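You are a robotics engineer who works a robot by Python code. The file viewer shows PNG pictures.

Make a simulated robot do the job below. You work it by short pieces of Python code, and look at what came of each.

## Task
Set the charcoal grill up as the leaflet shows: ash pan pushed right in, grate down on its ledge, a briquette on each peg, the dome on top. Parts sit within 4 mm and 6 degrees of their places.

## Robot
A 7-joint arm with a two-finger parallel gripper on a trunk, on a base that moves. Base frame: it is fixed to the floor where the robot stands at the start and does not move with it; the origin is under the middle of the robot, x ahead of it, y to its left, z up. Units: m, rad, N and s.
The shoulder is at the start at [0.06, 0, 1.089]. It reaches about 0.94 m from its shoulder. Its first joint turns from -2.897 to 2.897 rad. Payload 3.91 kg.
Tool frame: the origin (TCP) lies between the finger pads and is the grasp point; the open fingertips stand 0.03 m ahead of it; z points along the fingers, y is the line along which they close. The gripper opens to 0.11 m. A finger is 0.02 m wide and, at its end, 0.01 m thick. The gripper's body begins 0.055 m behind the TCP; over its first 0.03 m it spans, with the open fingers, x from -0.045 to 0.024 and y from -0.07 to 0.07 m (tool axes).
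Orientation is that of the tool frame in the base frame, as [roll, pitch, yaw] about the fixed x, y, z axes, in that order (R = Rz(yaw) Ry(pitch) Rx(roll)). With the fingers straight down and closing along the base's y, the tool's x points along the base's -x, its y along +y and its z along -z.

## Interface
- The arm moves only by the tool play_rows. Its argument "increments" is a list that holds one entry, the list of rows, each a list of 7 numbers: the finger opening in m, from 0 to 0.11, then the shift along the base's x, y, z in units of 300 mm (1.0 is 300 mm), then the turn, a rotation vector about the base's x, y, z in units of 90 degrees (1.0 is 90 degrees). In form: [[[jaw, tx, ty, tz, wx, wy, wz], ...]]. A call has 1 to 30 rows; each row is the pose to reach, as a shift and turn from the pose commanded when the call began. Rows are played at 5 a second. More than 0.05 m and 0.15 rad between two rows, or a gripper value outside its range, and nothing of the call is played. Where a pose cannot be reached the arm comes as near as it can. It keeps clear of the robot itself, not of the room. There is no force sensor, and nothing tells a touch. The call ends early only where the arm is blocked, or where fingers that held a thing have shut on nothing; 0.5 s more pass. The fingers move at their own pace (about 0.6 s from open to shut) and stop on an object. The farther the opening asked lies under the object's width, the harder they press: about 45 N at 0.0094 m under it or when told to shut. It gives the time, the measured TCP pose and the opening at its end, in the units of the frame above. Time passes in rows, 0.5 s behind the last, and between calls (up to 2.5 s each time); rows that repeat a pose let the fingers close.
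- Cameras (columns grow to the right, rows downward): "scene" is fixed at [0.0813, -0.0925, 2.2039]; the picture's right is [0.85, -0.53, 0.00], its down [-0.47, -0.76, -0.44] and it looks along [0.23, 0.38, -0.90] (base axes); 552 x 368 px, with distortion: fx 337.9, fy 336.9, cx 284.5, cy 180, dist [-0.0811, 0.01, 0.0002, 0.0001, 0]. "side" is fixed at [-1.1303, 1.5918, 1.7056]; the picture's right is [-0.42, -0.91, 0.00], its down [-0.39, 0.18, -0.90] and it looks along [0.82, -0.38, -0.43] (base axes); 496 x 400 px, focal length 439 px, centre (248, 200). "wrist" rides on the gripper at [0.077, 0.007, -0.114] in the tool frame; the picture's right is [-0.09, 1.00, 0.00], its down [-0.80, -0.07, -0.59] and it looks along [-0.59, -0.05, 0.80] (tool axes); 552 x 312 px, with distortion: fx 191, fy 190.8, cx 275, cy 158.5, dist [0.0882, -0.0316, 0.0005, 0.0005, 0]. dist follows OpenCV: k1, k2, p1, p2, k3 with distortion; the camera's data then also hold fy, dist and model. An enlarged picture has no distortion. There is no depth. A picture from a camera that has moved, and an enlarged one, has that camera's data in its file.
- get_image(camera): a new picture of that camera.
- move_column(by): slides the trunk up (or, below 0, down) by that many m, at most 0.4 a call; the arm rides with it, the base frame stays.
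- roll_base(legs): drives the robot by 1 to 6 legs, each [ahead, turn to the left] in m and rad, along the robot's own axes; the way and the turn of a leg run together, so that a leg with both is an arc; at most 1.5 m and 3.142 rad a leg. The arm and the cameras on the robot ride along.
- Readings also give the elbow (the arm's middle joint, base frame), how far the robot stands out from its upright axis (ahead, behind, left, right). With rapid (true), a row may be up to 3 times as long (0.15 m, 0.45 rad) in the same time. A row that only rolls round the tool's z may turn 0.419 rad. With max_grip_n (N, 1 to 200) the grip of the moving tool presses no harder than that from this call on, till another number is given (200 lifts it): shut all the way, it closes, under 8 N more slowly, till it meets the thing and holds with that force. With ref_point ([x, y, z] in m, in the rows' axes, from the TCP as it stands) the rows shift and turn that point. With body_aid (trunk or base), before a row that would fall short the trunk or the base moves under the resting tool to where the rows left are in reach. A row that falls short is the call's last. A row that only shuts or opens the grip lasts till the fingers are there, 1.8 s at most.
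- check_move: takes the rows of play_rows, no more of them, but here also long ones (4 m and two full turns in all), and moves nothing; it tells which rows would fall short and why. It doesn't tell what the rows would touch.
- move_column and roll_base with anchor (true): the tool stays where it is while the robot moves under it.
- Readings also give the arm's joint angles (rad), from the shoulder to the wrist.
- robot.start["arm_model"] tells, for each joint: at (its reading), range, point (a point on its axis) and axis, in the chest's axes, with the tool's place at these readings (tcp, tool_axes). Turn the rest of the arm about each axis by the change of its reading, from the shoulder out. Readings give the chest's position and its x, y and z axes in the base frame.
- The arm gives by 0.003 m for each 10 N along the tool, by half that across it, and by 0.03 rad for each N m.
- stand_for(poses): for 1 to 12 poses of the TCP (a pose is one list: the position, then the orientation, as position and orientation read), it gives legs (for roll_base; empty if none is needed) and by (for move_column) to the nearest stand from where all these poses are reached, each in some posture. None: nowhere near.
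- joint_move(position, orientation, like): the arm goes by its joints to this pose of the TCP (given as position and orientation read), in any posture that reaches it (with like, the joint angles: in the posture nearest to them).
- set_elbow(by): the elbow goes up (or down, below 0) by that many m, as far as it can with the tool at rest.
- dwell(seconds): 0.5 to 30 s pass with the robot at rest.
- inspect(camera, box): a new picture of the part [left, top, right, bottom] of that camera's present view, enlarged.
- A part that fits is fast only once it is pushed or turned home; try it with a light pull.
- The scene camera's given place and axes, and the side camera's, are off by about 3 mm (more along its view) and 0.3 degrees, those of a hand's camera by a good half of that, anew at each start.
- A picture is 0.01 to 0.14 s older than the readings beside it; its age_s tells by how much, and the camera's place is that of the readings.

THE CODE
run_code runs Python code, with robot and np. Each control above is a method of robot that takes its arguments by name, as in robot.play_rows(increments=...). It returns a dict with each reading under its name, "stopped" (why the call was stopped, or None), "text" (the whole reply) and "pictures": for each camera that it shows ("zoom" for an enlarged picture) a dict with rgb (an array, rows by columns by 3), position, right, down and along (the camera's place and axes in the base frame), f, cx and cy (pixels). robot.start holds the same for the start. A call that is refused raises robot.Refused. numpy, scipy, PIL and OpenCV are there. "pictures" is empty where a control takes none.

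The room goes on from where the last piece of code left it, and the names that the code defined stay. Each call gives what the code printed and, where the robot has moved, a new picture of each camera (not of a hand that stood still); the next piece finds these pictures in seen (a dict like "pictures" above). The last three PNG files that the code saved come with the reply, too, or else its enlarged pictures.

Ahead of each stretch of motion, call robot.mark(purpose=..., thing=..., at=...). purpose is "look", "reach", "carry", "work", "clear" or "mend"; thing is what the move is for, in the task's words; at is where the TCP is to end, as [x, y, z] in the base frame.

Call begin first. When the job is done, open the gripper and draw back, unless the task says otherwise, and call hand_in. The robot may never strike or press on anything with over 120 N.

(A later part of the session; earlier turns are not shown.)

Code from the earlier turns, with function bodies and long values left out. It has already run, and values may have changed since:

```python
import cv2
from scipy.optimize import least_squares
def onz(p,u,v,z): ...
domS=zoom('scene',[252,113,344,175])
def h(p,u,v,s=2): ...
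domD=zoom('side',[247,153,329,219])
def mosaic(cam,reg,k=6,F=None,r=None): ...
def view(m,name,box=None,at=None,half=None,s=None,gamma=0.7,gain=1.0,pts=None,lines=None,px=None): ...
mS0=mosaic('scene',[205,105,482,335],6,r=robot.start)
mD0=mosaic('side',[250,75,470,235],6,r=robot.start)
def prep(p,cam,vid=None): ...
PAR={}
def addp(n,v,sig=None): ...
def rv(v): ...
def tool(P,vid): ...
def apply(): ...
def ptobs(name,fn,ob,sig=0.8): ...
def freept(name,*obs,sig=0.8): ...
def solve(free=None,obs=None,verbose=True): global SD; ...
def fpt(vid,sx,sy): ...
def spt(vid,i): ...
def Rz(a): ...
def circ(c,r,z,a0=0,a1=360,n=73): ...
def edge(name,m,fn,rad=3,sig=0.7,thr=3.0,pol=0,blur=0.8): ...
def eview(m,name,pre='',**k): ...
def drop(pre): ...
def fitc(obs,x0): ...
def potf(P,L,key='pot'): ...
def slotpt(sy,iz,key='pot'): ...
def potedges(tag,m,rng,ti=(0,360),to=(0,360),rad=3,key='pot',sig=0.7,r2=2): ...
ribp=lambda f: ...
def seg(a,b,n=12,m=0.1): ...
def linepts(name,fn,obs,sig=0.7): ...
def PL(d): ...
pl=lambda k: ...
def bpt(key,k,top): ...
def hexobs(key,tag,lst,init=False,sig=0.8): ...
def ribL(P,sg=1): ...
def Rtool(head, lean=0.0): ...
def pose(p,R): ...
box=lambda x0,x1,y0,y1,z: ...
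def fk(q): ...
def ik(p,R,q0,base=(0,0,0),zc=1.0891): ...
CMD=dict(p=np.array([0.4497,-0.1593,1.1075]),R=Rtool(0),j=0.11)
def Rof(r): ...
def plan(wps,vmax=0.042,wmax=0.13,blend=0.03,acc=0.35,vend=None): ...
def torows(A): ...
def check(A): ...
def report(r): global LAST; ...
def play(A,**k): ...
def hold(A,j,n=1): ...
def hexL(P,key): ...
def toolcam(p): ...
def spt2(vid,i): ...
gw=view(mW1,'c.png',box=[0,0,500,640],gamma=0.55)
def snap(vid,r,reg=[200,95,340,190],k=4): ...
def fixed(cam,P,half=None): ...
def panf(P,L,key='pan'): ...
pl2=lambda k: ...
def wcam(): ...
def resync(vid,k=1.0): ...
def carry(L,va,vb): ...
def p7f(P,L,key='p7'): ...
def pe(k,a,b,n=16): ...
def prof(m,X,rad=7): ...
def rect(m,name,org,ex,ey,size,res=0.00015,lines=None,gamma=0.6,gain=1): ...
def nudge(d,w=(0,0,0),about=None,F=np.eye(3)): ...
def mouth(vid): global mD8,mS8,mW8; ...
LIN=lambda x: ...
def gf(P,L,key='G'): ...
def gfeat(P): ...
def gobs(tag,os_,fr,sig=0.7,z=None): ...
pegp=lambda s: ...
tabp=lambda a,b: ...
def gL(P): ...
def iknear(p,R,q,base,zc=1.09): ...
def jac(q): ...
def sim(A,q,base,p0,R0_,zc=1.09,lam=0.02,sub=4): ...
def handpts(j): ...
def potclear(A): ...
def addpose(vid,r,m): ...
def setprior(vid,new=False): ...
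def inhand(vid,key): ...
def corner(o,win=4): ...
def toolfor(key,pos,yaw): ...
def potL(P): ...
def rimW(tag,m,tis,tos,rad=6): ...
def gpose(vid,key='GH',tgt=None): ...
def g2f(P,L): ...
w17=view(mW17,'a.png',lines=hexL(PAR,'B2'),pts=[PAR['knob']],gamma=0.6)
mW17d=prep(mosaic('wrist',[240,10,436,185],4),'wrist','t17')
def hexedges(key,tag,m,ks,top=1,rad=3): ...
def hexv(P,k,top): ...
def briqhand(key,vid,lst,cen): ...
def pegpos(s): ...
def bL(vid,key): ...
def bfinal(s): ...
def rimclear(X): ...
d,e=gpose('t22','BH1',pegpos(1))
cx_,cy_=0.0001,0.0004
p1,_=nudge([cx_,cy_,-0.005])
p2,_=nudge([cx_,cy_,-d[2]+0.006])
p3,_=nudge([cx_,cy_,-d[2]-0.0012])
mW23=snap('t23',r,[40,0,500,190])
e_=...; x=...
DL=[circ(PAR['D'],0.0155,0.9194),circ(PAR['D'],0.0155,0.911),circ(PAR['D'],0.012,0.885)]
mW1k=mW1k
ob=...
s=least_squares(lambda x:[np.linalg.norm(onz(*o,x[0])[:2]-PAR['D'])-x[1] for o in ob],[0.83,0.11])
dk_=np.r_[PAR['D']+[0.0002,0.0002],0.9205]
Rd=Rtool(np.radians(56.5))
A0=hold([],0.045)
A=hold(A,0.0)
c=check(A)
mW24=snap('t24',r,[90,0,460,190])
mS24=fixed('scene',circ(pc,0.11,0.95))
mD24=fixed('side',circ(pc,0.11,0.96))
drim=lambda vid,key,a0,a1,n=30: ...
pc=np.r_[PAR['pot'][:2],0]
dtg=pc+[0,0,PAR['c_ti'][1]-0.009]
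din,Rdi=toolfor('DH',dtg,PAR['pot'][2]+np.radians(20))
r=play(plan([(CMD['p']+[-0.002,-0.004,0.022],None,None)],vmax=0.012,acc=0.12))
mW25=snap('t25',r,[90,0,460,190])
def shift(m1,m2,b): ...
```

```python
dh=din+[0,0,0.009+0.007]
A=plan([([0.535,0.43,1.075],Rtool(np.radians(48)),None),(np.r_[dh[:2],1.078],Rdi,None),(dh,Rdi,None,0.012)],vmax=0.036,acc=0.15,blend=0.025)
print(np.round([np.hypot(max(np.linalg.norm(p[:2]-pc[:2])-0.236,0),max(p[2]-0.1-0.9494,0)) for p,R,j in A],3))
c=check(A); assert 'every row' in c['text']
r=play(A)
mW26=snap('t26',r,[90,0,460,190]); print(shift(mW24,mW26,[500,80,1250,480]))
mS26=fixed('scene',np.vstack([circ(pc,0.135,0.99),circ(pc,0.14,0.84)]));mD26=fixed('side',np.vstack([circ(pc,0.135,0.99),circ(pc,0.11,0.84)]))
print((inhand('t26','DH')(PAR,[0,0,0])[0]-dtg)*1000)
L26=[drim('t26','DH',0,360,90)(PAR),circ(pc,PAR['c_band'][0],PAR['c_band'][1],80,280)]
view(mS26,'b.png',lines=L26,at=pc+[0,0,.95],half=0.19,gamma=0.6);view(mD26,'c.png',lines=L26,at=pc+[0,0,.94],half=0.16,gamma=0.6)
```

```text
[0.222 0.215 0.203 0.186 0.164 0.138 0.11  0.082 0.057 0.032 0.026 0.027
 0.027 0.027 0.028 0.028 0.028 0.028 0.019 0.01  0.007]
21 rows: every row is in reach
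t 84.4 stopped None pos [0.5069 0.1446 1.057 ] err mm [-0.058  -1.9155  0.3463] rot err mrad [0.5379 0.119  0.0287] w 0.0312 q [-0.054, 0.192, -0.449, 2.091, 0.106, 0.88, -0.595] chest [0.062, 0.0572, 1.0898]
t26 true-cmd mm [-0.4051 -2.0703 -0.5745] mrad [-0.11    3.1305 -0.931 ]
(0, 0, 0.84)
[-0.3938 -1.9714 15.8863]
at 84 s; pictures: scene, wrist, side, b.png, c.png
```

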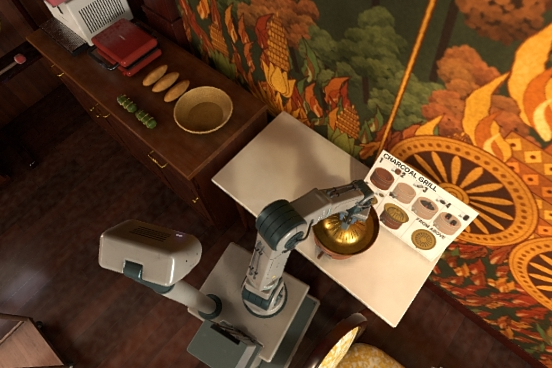

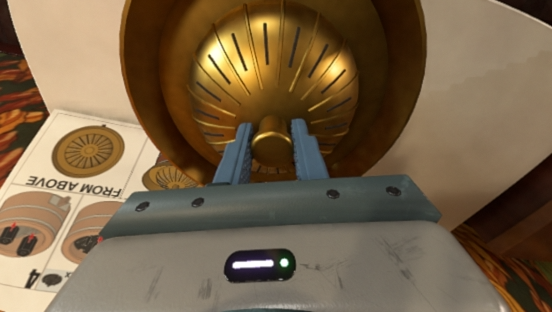

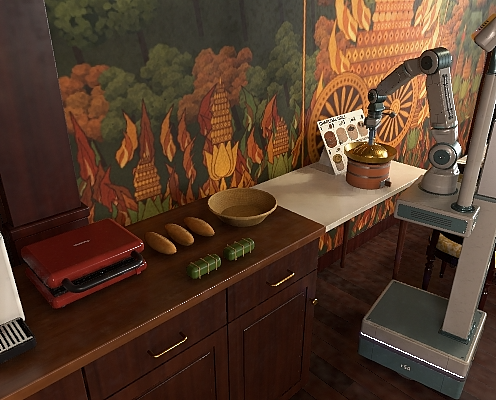

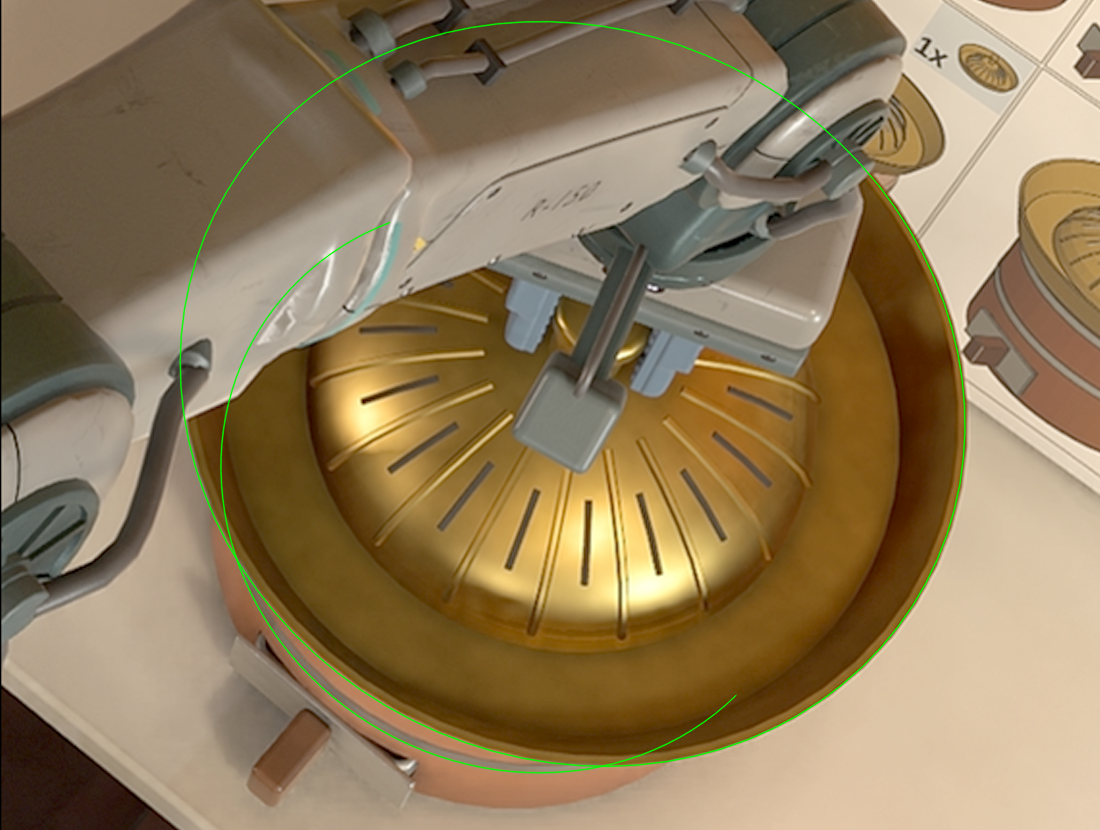

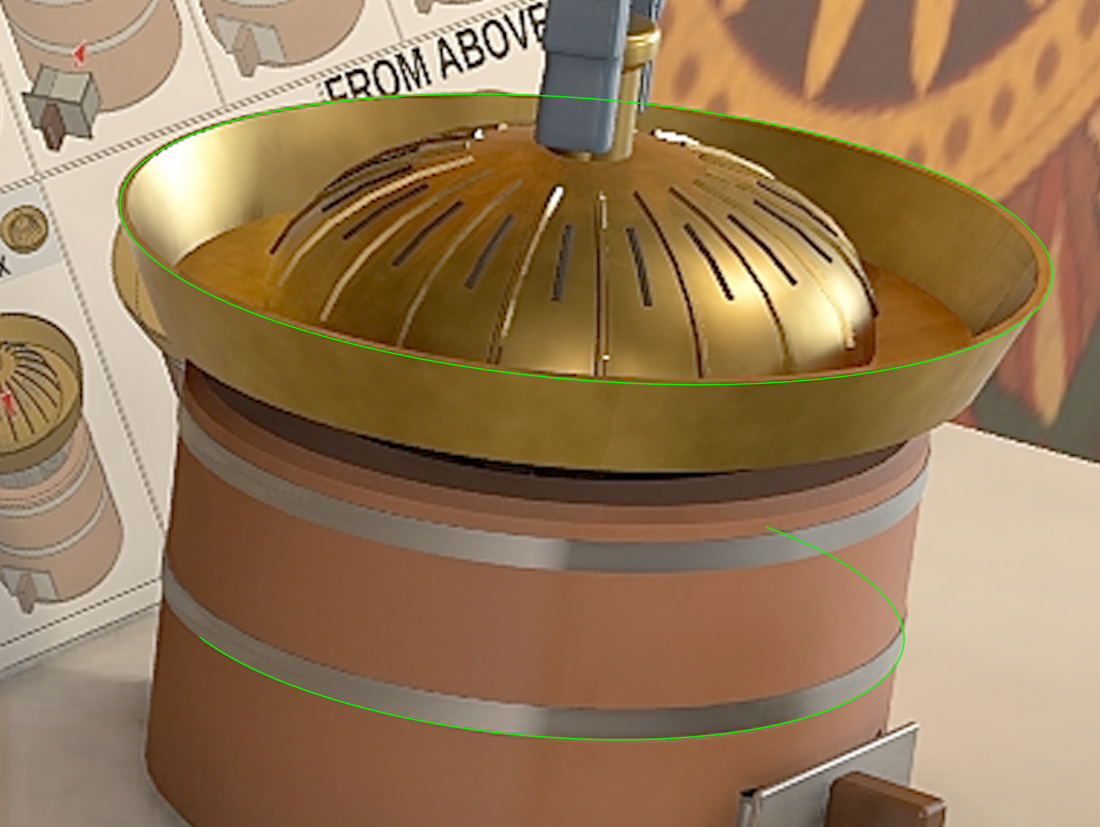

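```python
def domefit(vid,mS,mD):
    for rad in(3.5,2.5):
        edge(f'DH{vid}S',mS,drim(vid,'DH',120,315,50),rad=rad,thr=8);edge(f'DH{vid}D',mD,drim(vid,'DH',-160,15,40),rad=rad,thr=8); solve(free=[vid],verbose=False)
    o=inhand(vid,'DH')(PAR,[0,0,0])[0]; z=inhand(vid,'DH')(PAR,[0,0,1])[0]-o; print('offset mm',(o-dtg)*1000,'axis',z); return o-dtg
d=domefit('t26',mS26,mD26); assert np.hypot(*d[:2])<0.004
cx_,cy_=-0.7*d[0],-0.7*d[1]
p1,_=nudge([cx_,cy_,-0.004]);p3,_=nudge([cx_,cy_,-d[2]-0.0025])
r=play(plan([(p1,None,None),(p3,None,None)],vmax=0.004,acc=0.04,blend=0))
mW27=snap('t27',r,[90,0,460,190]); print(shift(mW24,mW27,[500,80,1250,480]))
mS27=fixed('scene',np.vstack([circ(pc,0.135,0.99),circ(pc,0.14,0.84)]));mD27=fixed('side',np.vstack([circ(pc,0.135,0.99),circ(pc,0.11,0.84)]))
d=domefit('t27',mS27,mD27)
L27=[circ(pc,PAR['Dr'][0],dtg[2]+PAR['Dr'][1]-PAR['zt'][0]),circ(pc,PAR['c_band'][0],PAR['c_band'][1],80,250)]
view(mS27,'b.png',lines=L27,at=pc+[0,0,.95],half=0.19,gamma=0.6);view(mD27,'c.png',lines=L27,at=pc+[0,0,.94],half=0.16,gamma=0.6)
```

```text
offset mm [ 0.4326 -2.0876 15.6278] axis [ 0.0011 -0.0003  1.    ]
t 85.9 stopped None pos [0.5075 0.1457 1.0425] err mm [ 0.8448 -2.2768  3.9741] rot err mrad [0.091  1.0329 1.0283] w 0.0312 q [-0.047, 0.22, -0.442, 2.108, 0.126, 0.838, -0.607] chest [0.0617, 0.0572, 1.0899]
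t27 true-cmd mm [ 2.2948 -1.8656  4.0792] mrad [1.5174 2.2025 1.809 ]
(-1, 0, 0.85)
offset mm [ 0.5107 -0.4342  0.9091] axis [ 0.0016 -0.001   1.    ]
at 86 s; pictures: scene, wrist, side, b.png, c.png
```

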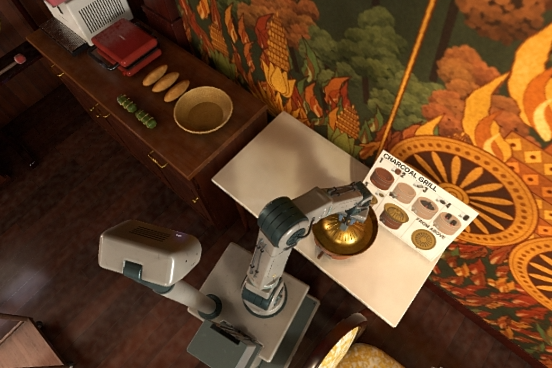

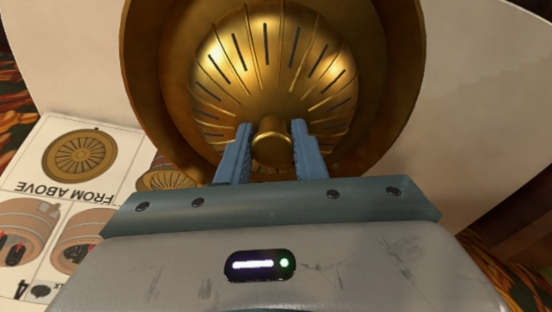

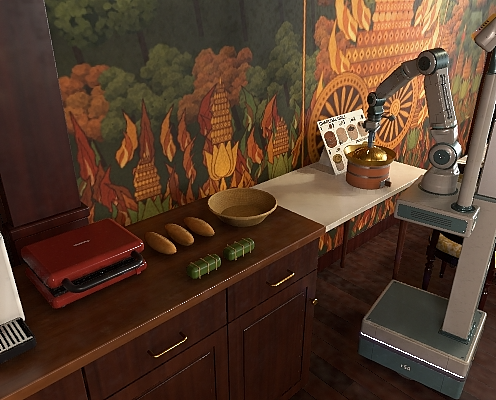

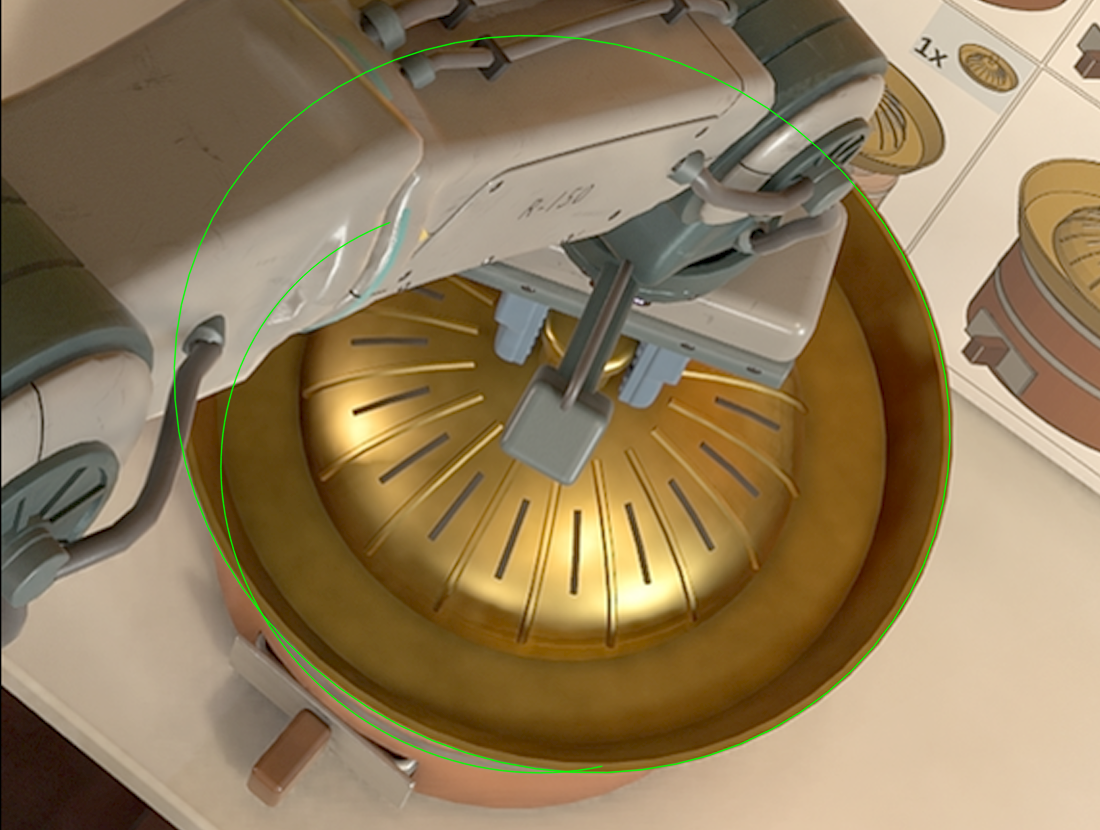

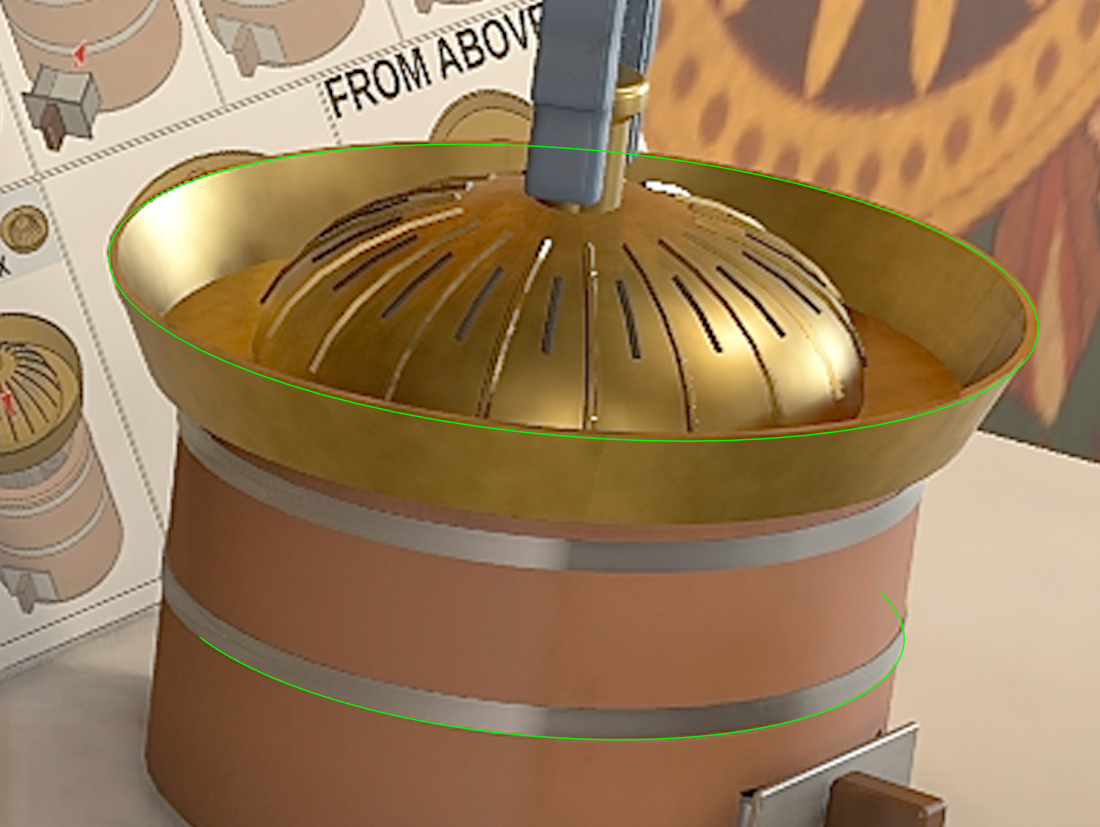

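```python
end=np.array([0.46,0.27,1.19])
robot.mark(purpose='clear',thing='dome',at=[float(v) for v in end])
A0=hold([],0.06); CMD['j']=0.06
A=A0+plan([(CMD['p']+[0,0,0.08],None,0.08),(end,None,0.11)],vmax=0.04,acc=0.25,blend=0.03)
r=play(A)
mS28=prep(mosaic('scene',[205,105,482,335],6),'scene');apply();mD28=fixed('side',np.vstack([circ(pc,0.135,1.03),circ(pc,0.13,0.82)]))
addp('DF',[*dtg,0,0])
df=lambda a0,a1,n:(lambda P:circ([0,0],P['Dr'][0],P['Dr'][1]-P['zt'][0],a0,a1,n)@rv([*P['DF'][3:],0]).T+P['DF'][:3])
for rad in(3.5,2.5):
    edge('DFS',mS28,df(150,400,60),rad=rad,thr=8);edge('DFD',mD28,df(-125,50,40),rad=rad,thr=8);solve(free=['DF'],verbose=False)
print('dome offset mm',(PAR['DF'][:3]-dtg)*1000,'tilt deg',np.degrees(PAR['DF'][3:]))
view(mS28,'a.png',pts=[PAR['l_tl'],PAR['l_tr']]);view(mS28,'b.png',lines=[L27[0]]+LIN(-0.1052)[6:8],at=pc+[0,0,.95],half=0.19,gamma=0.6);view(mD28,'c.png',lines=[L27[0]]+LIN(-0.1052)[6:14],at=pc+[0,0,.93],half=0.18,gamma=0.6)
```

```text
t 89.0 stopped None pos [0.4609 0.2686 1.1908] err mm [ 0.9 -1.4  0.8] rot err mrad [ 0.8846 -7.0846 -2.9814] w 0.1093 q [-0.26, 0.019, -0.276, 1.869, 0.003, 1.25, -0.154] chest [0.0617, 0.0572, 1.0898]
dome offset mm [ 1.9281 -0.7867 -1.9909] tilt deg [-0.9006 -1.0242]
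at 89 s; pictures: scene, wrist, side, a.png, b.png, c.png
```

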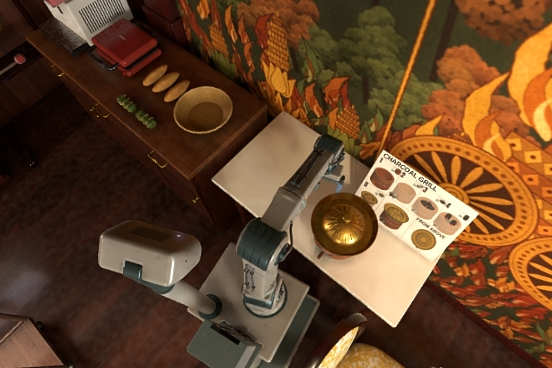

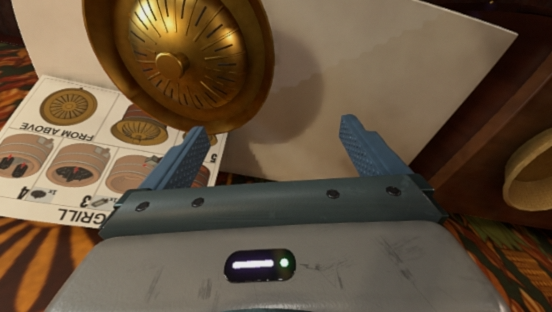

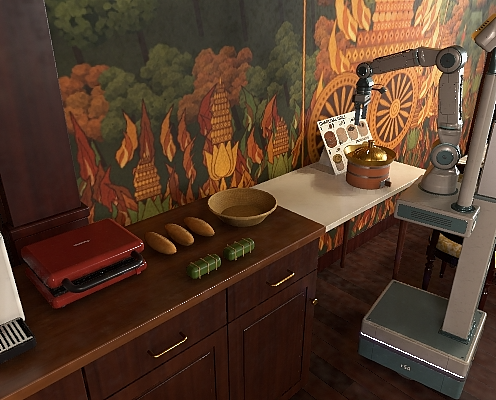

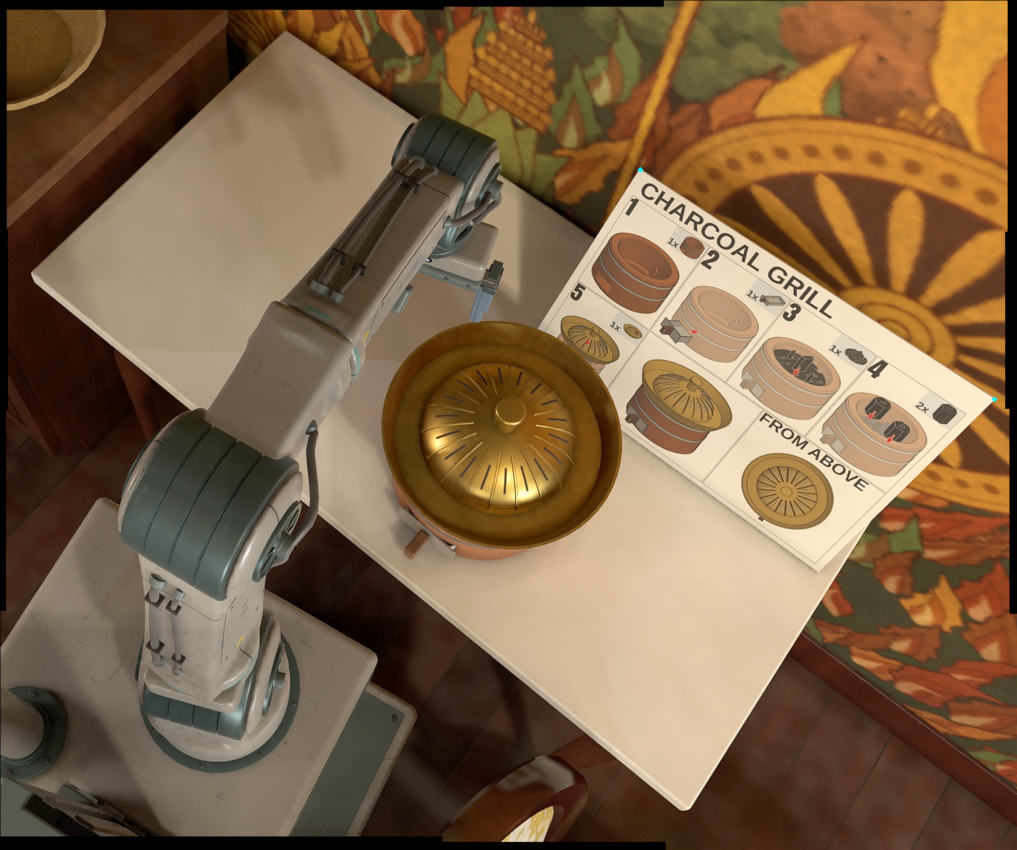

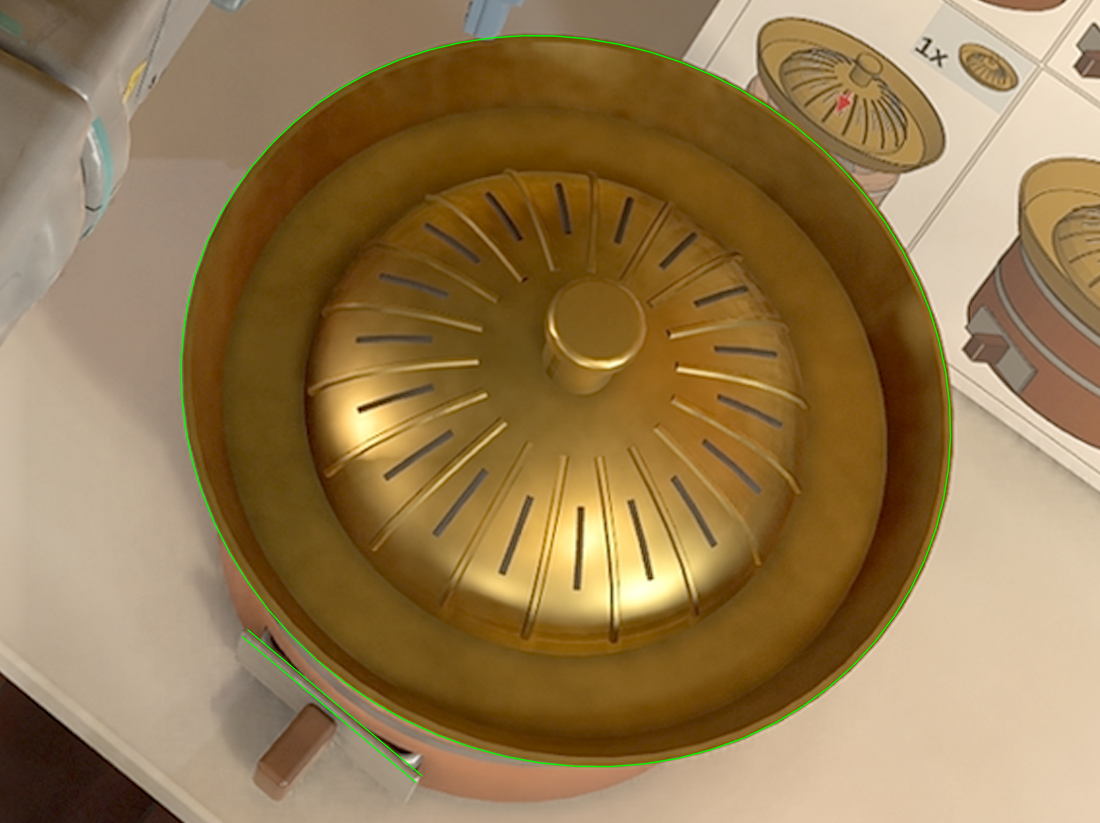

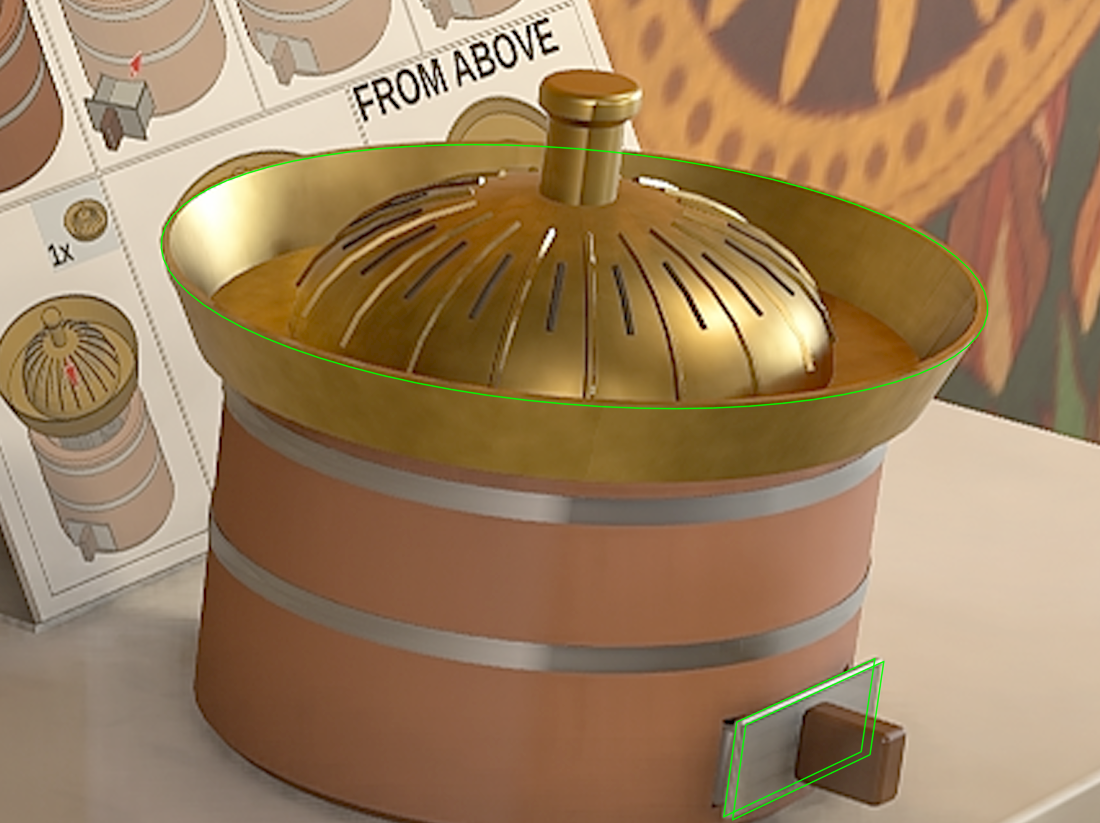

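Request:
hand_in()

```text
Handed in.
```

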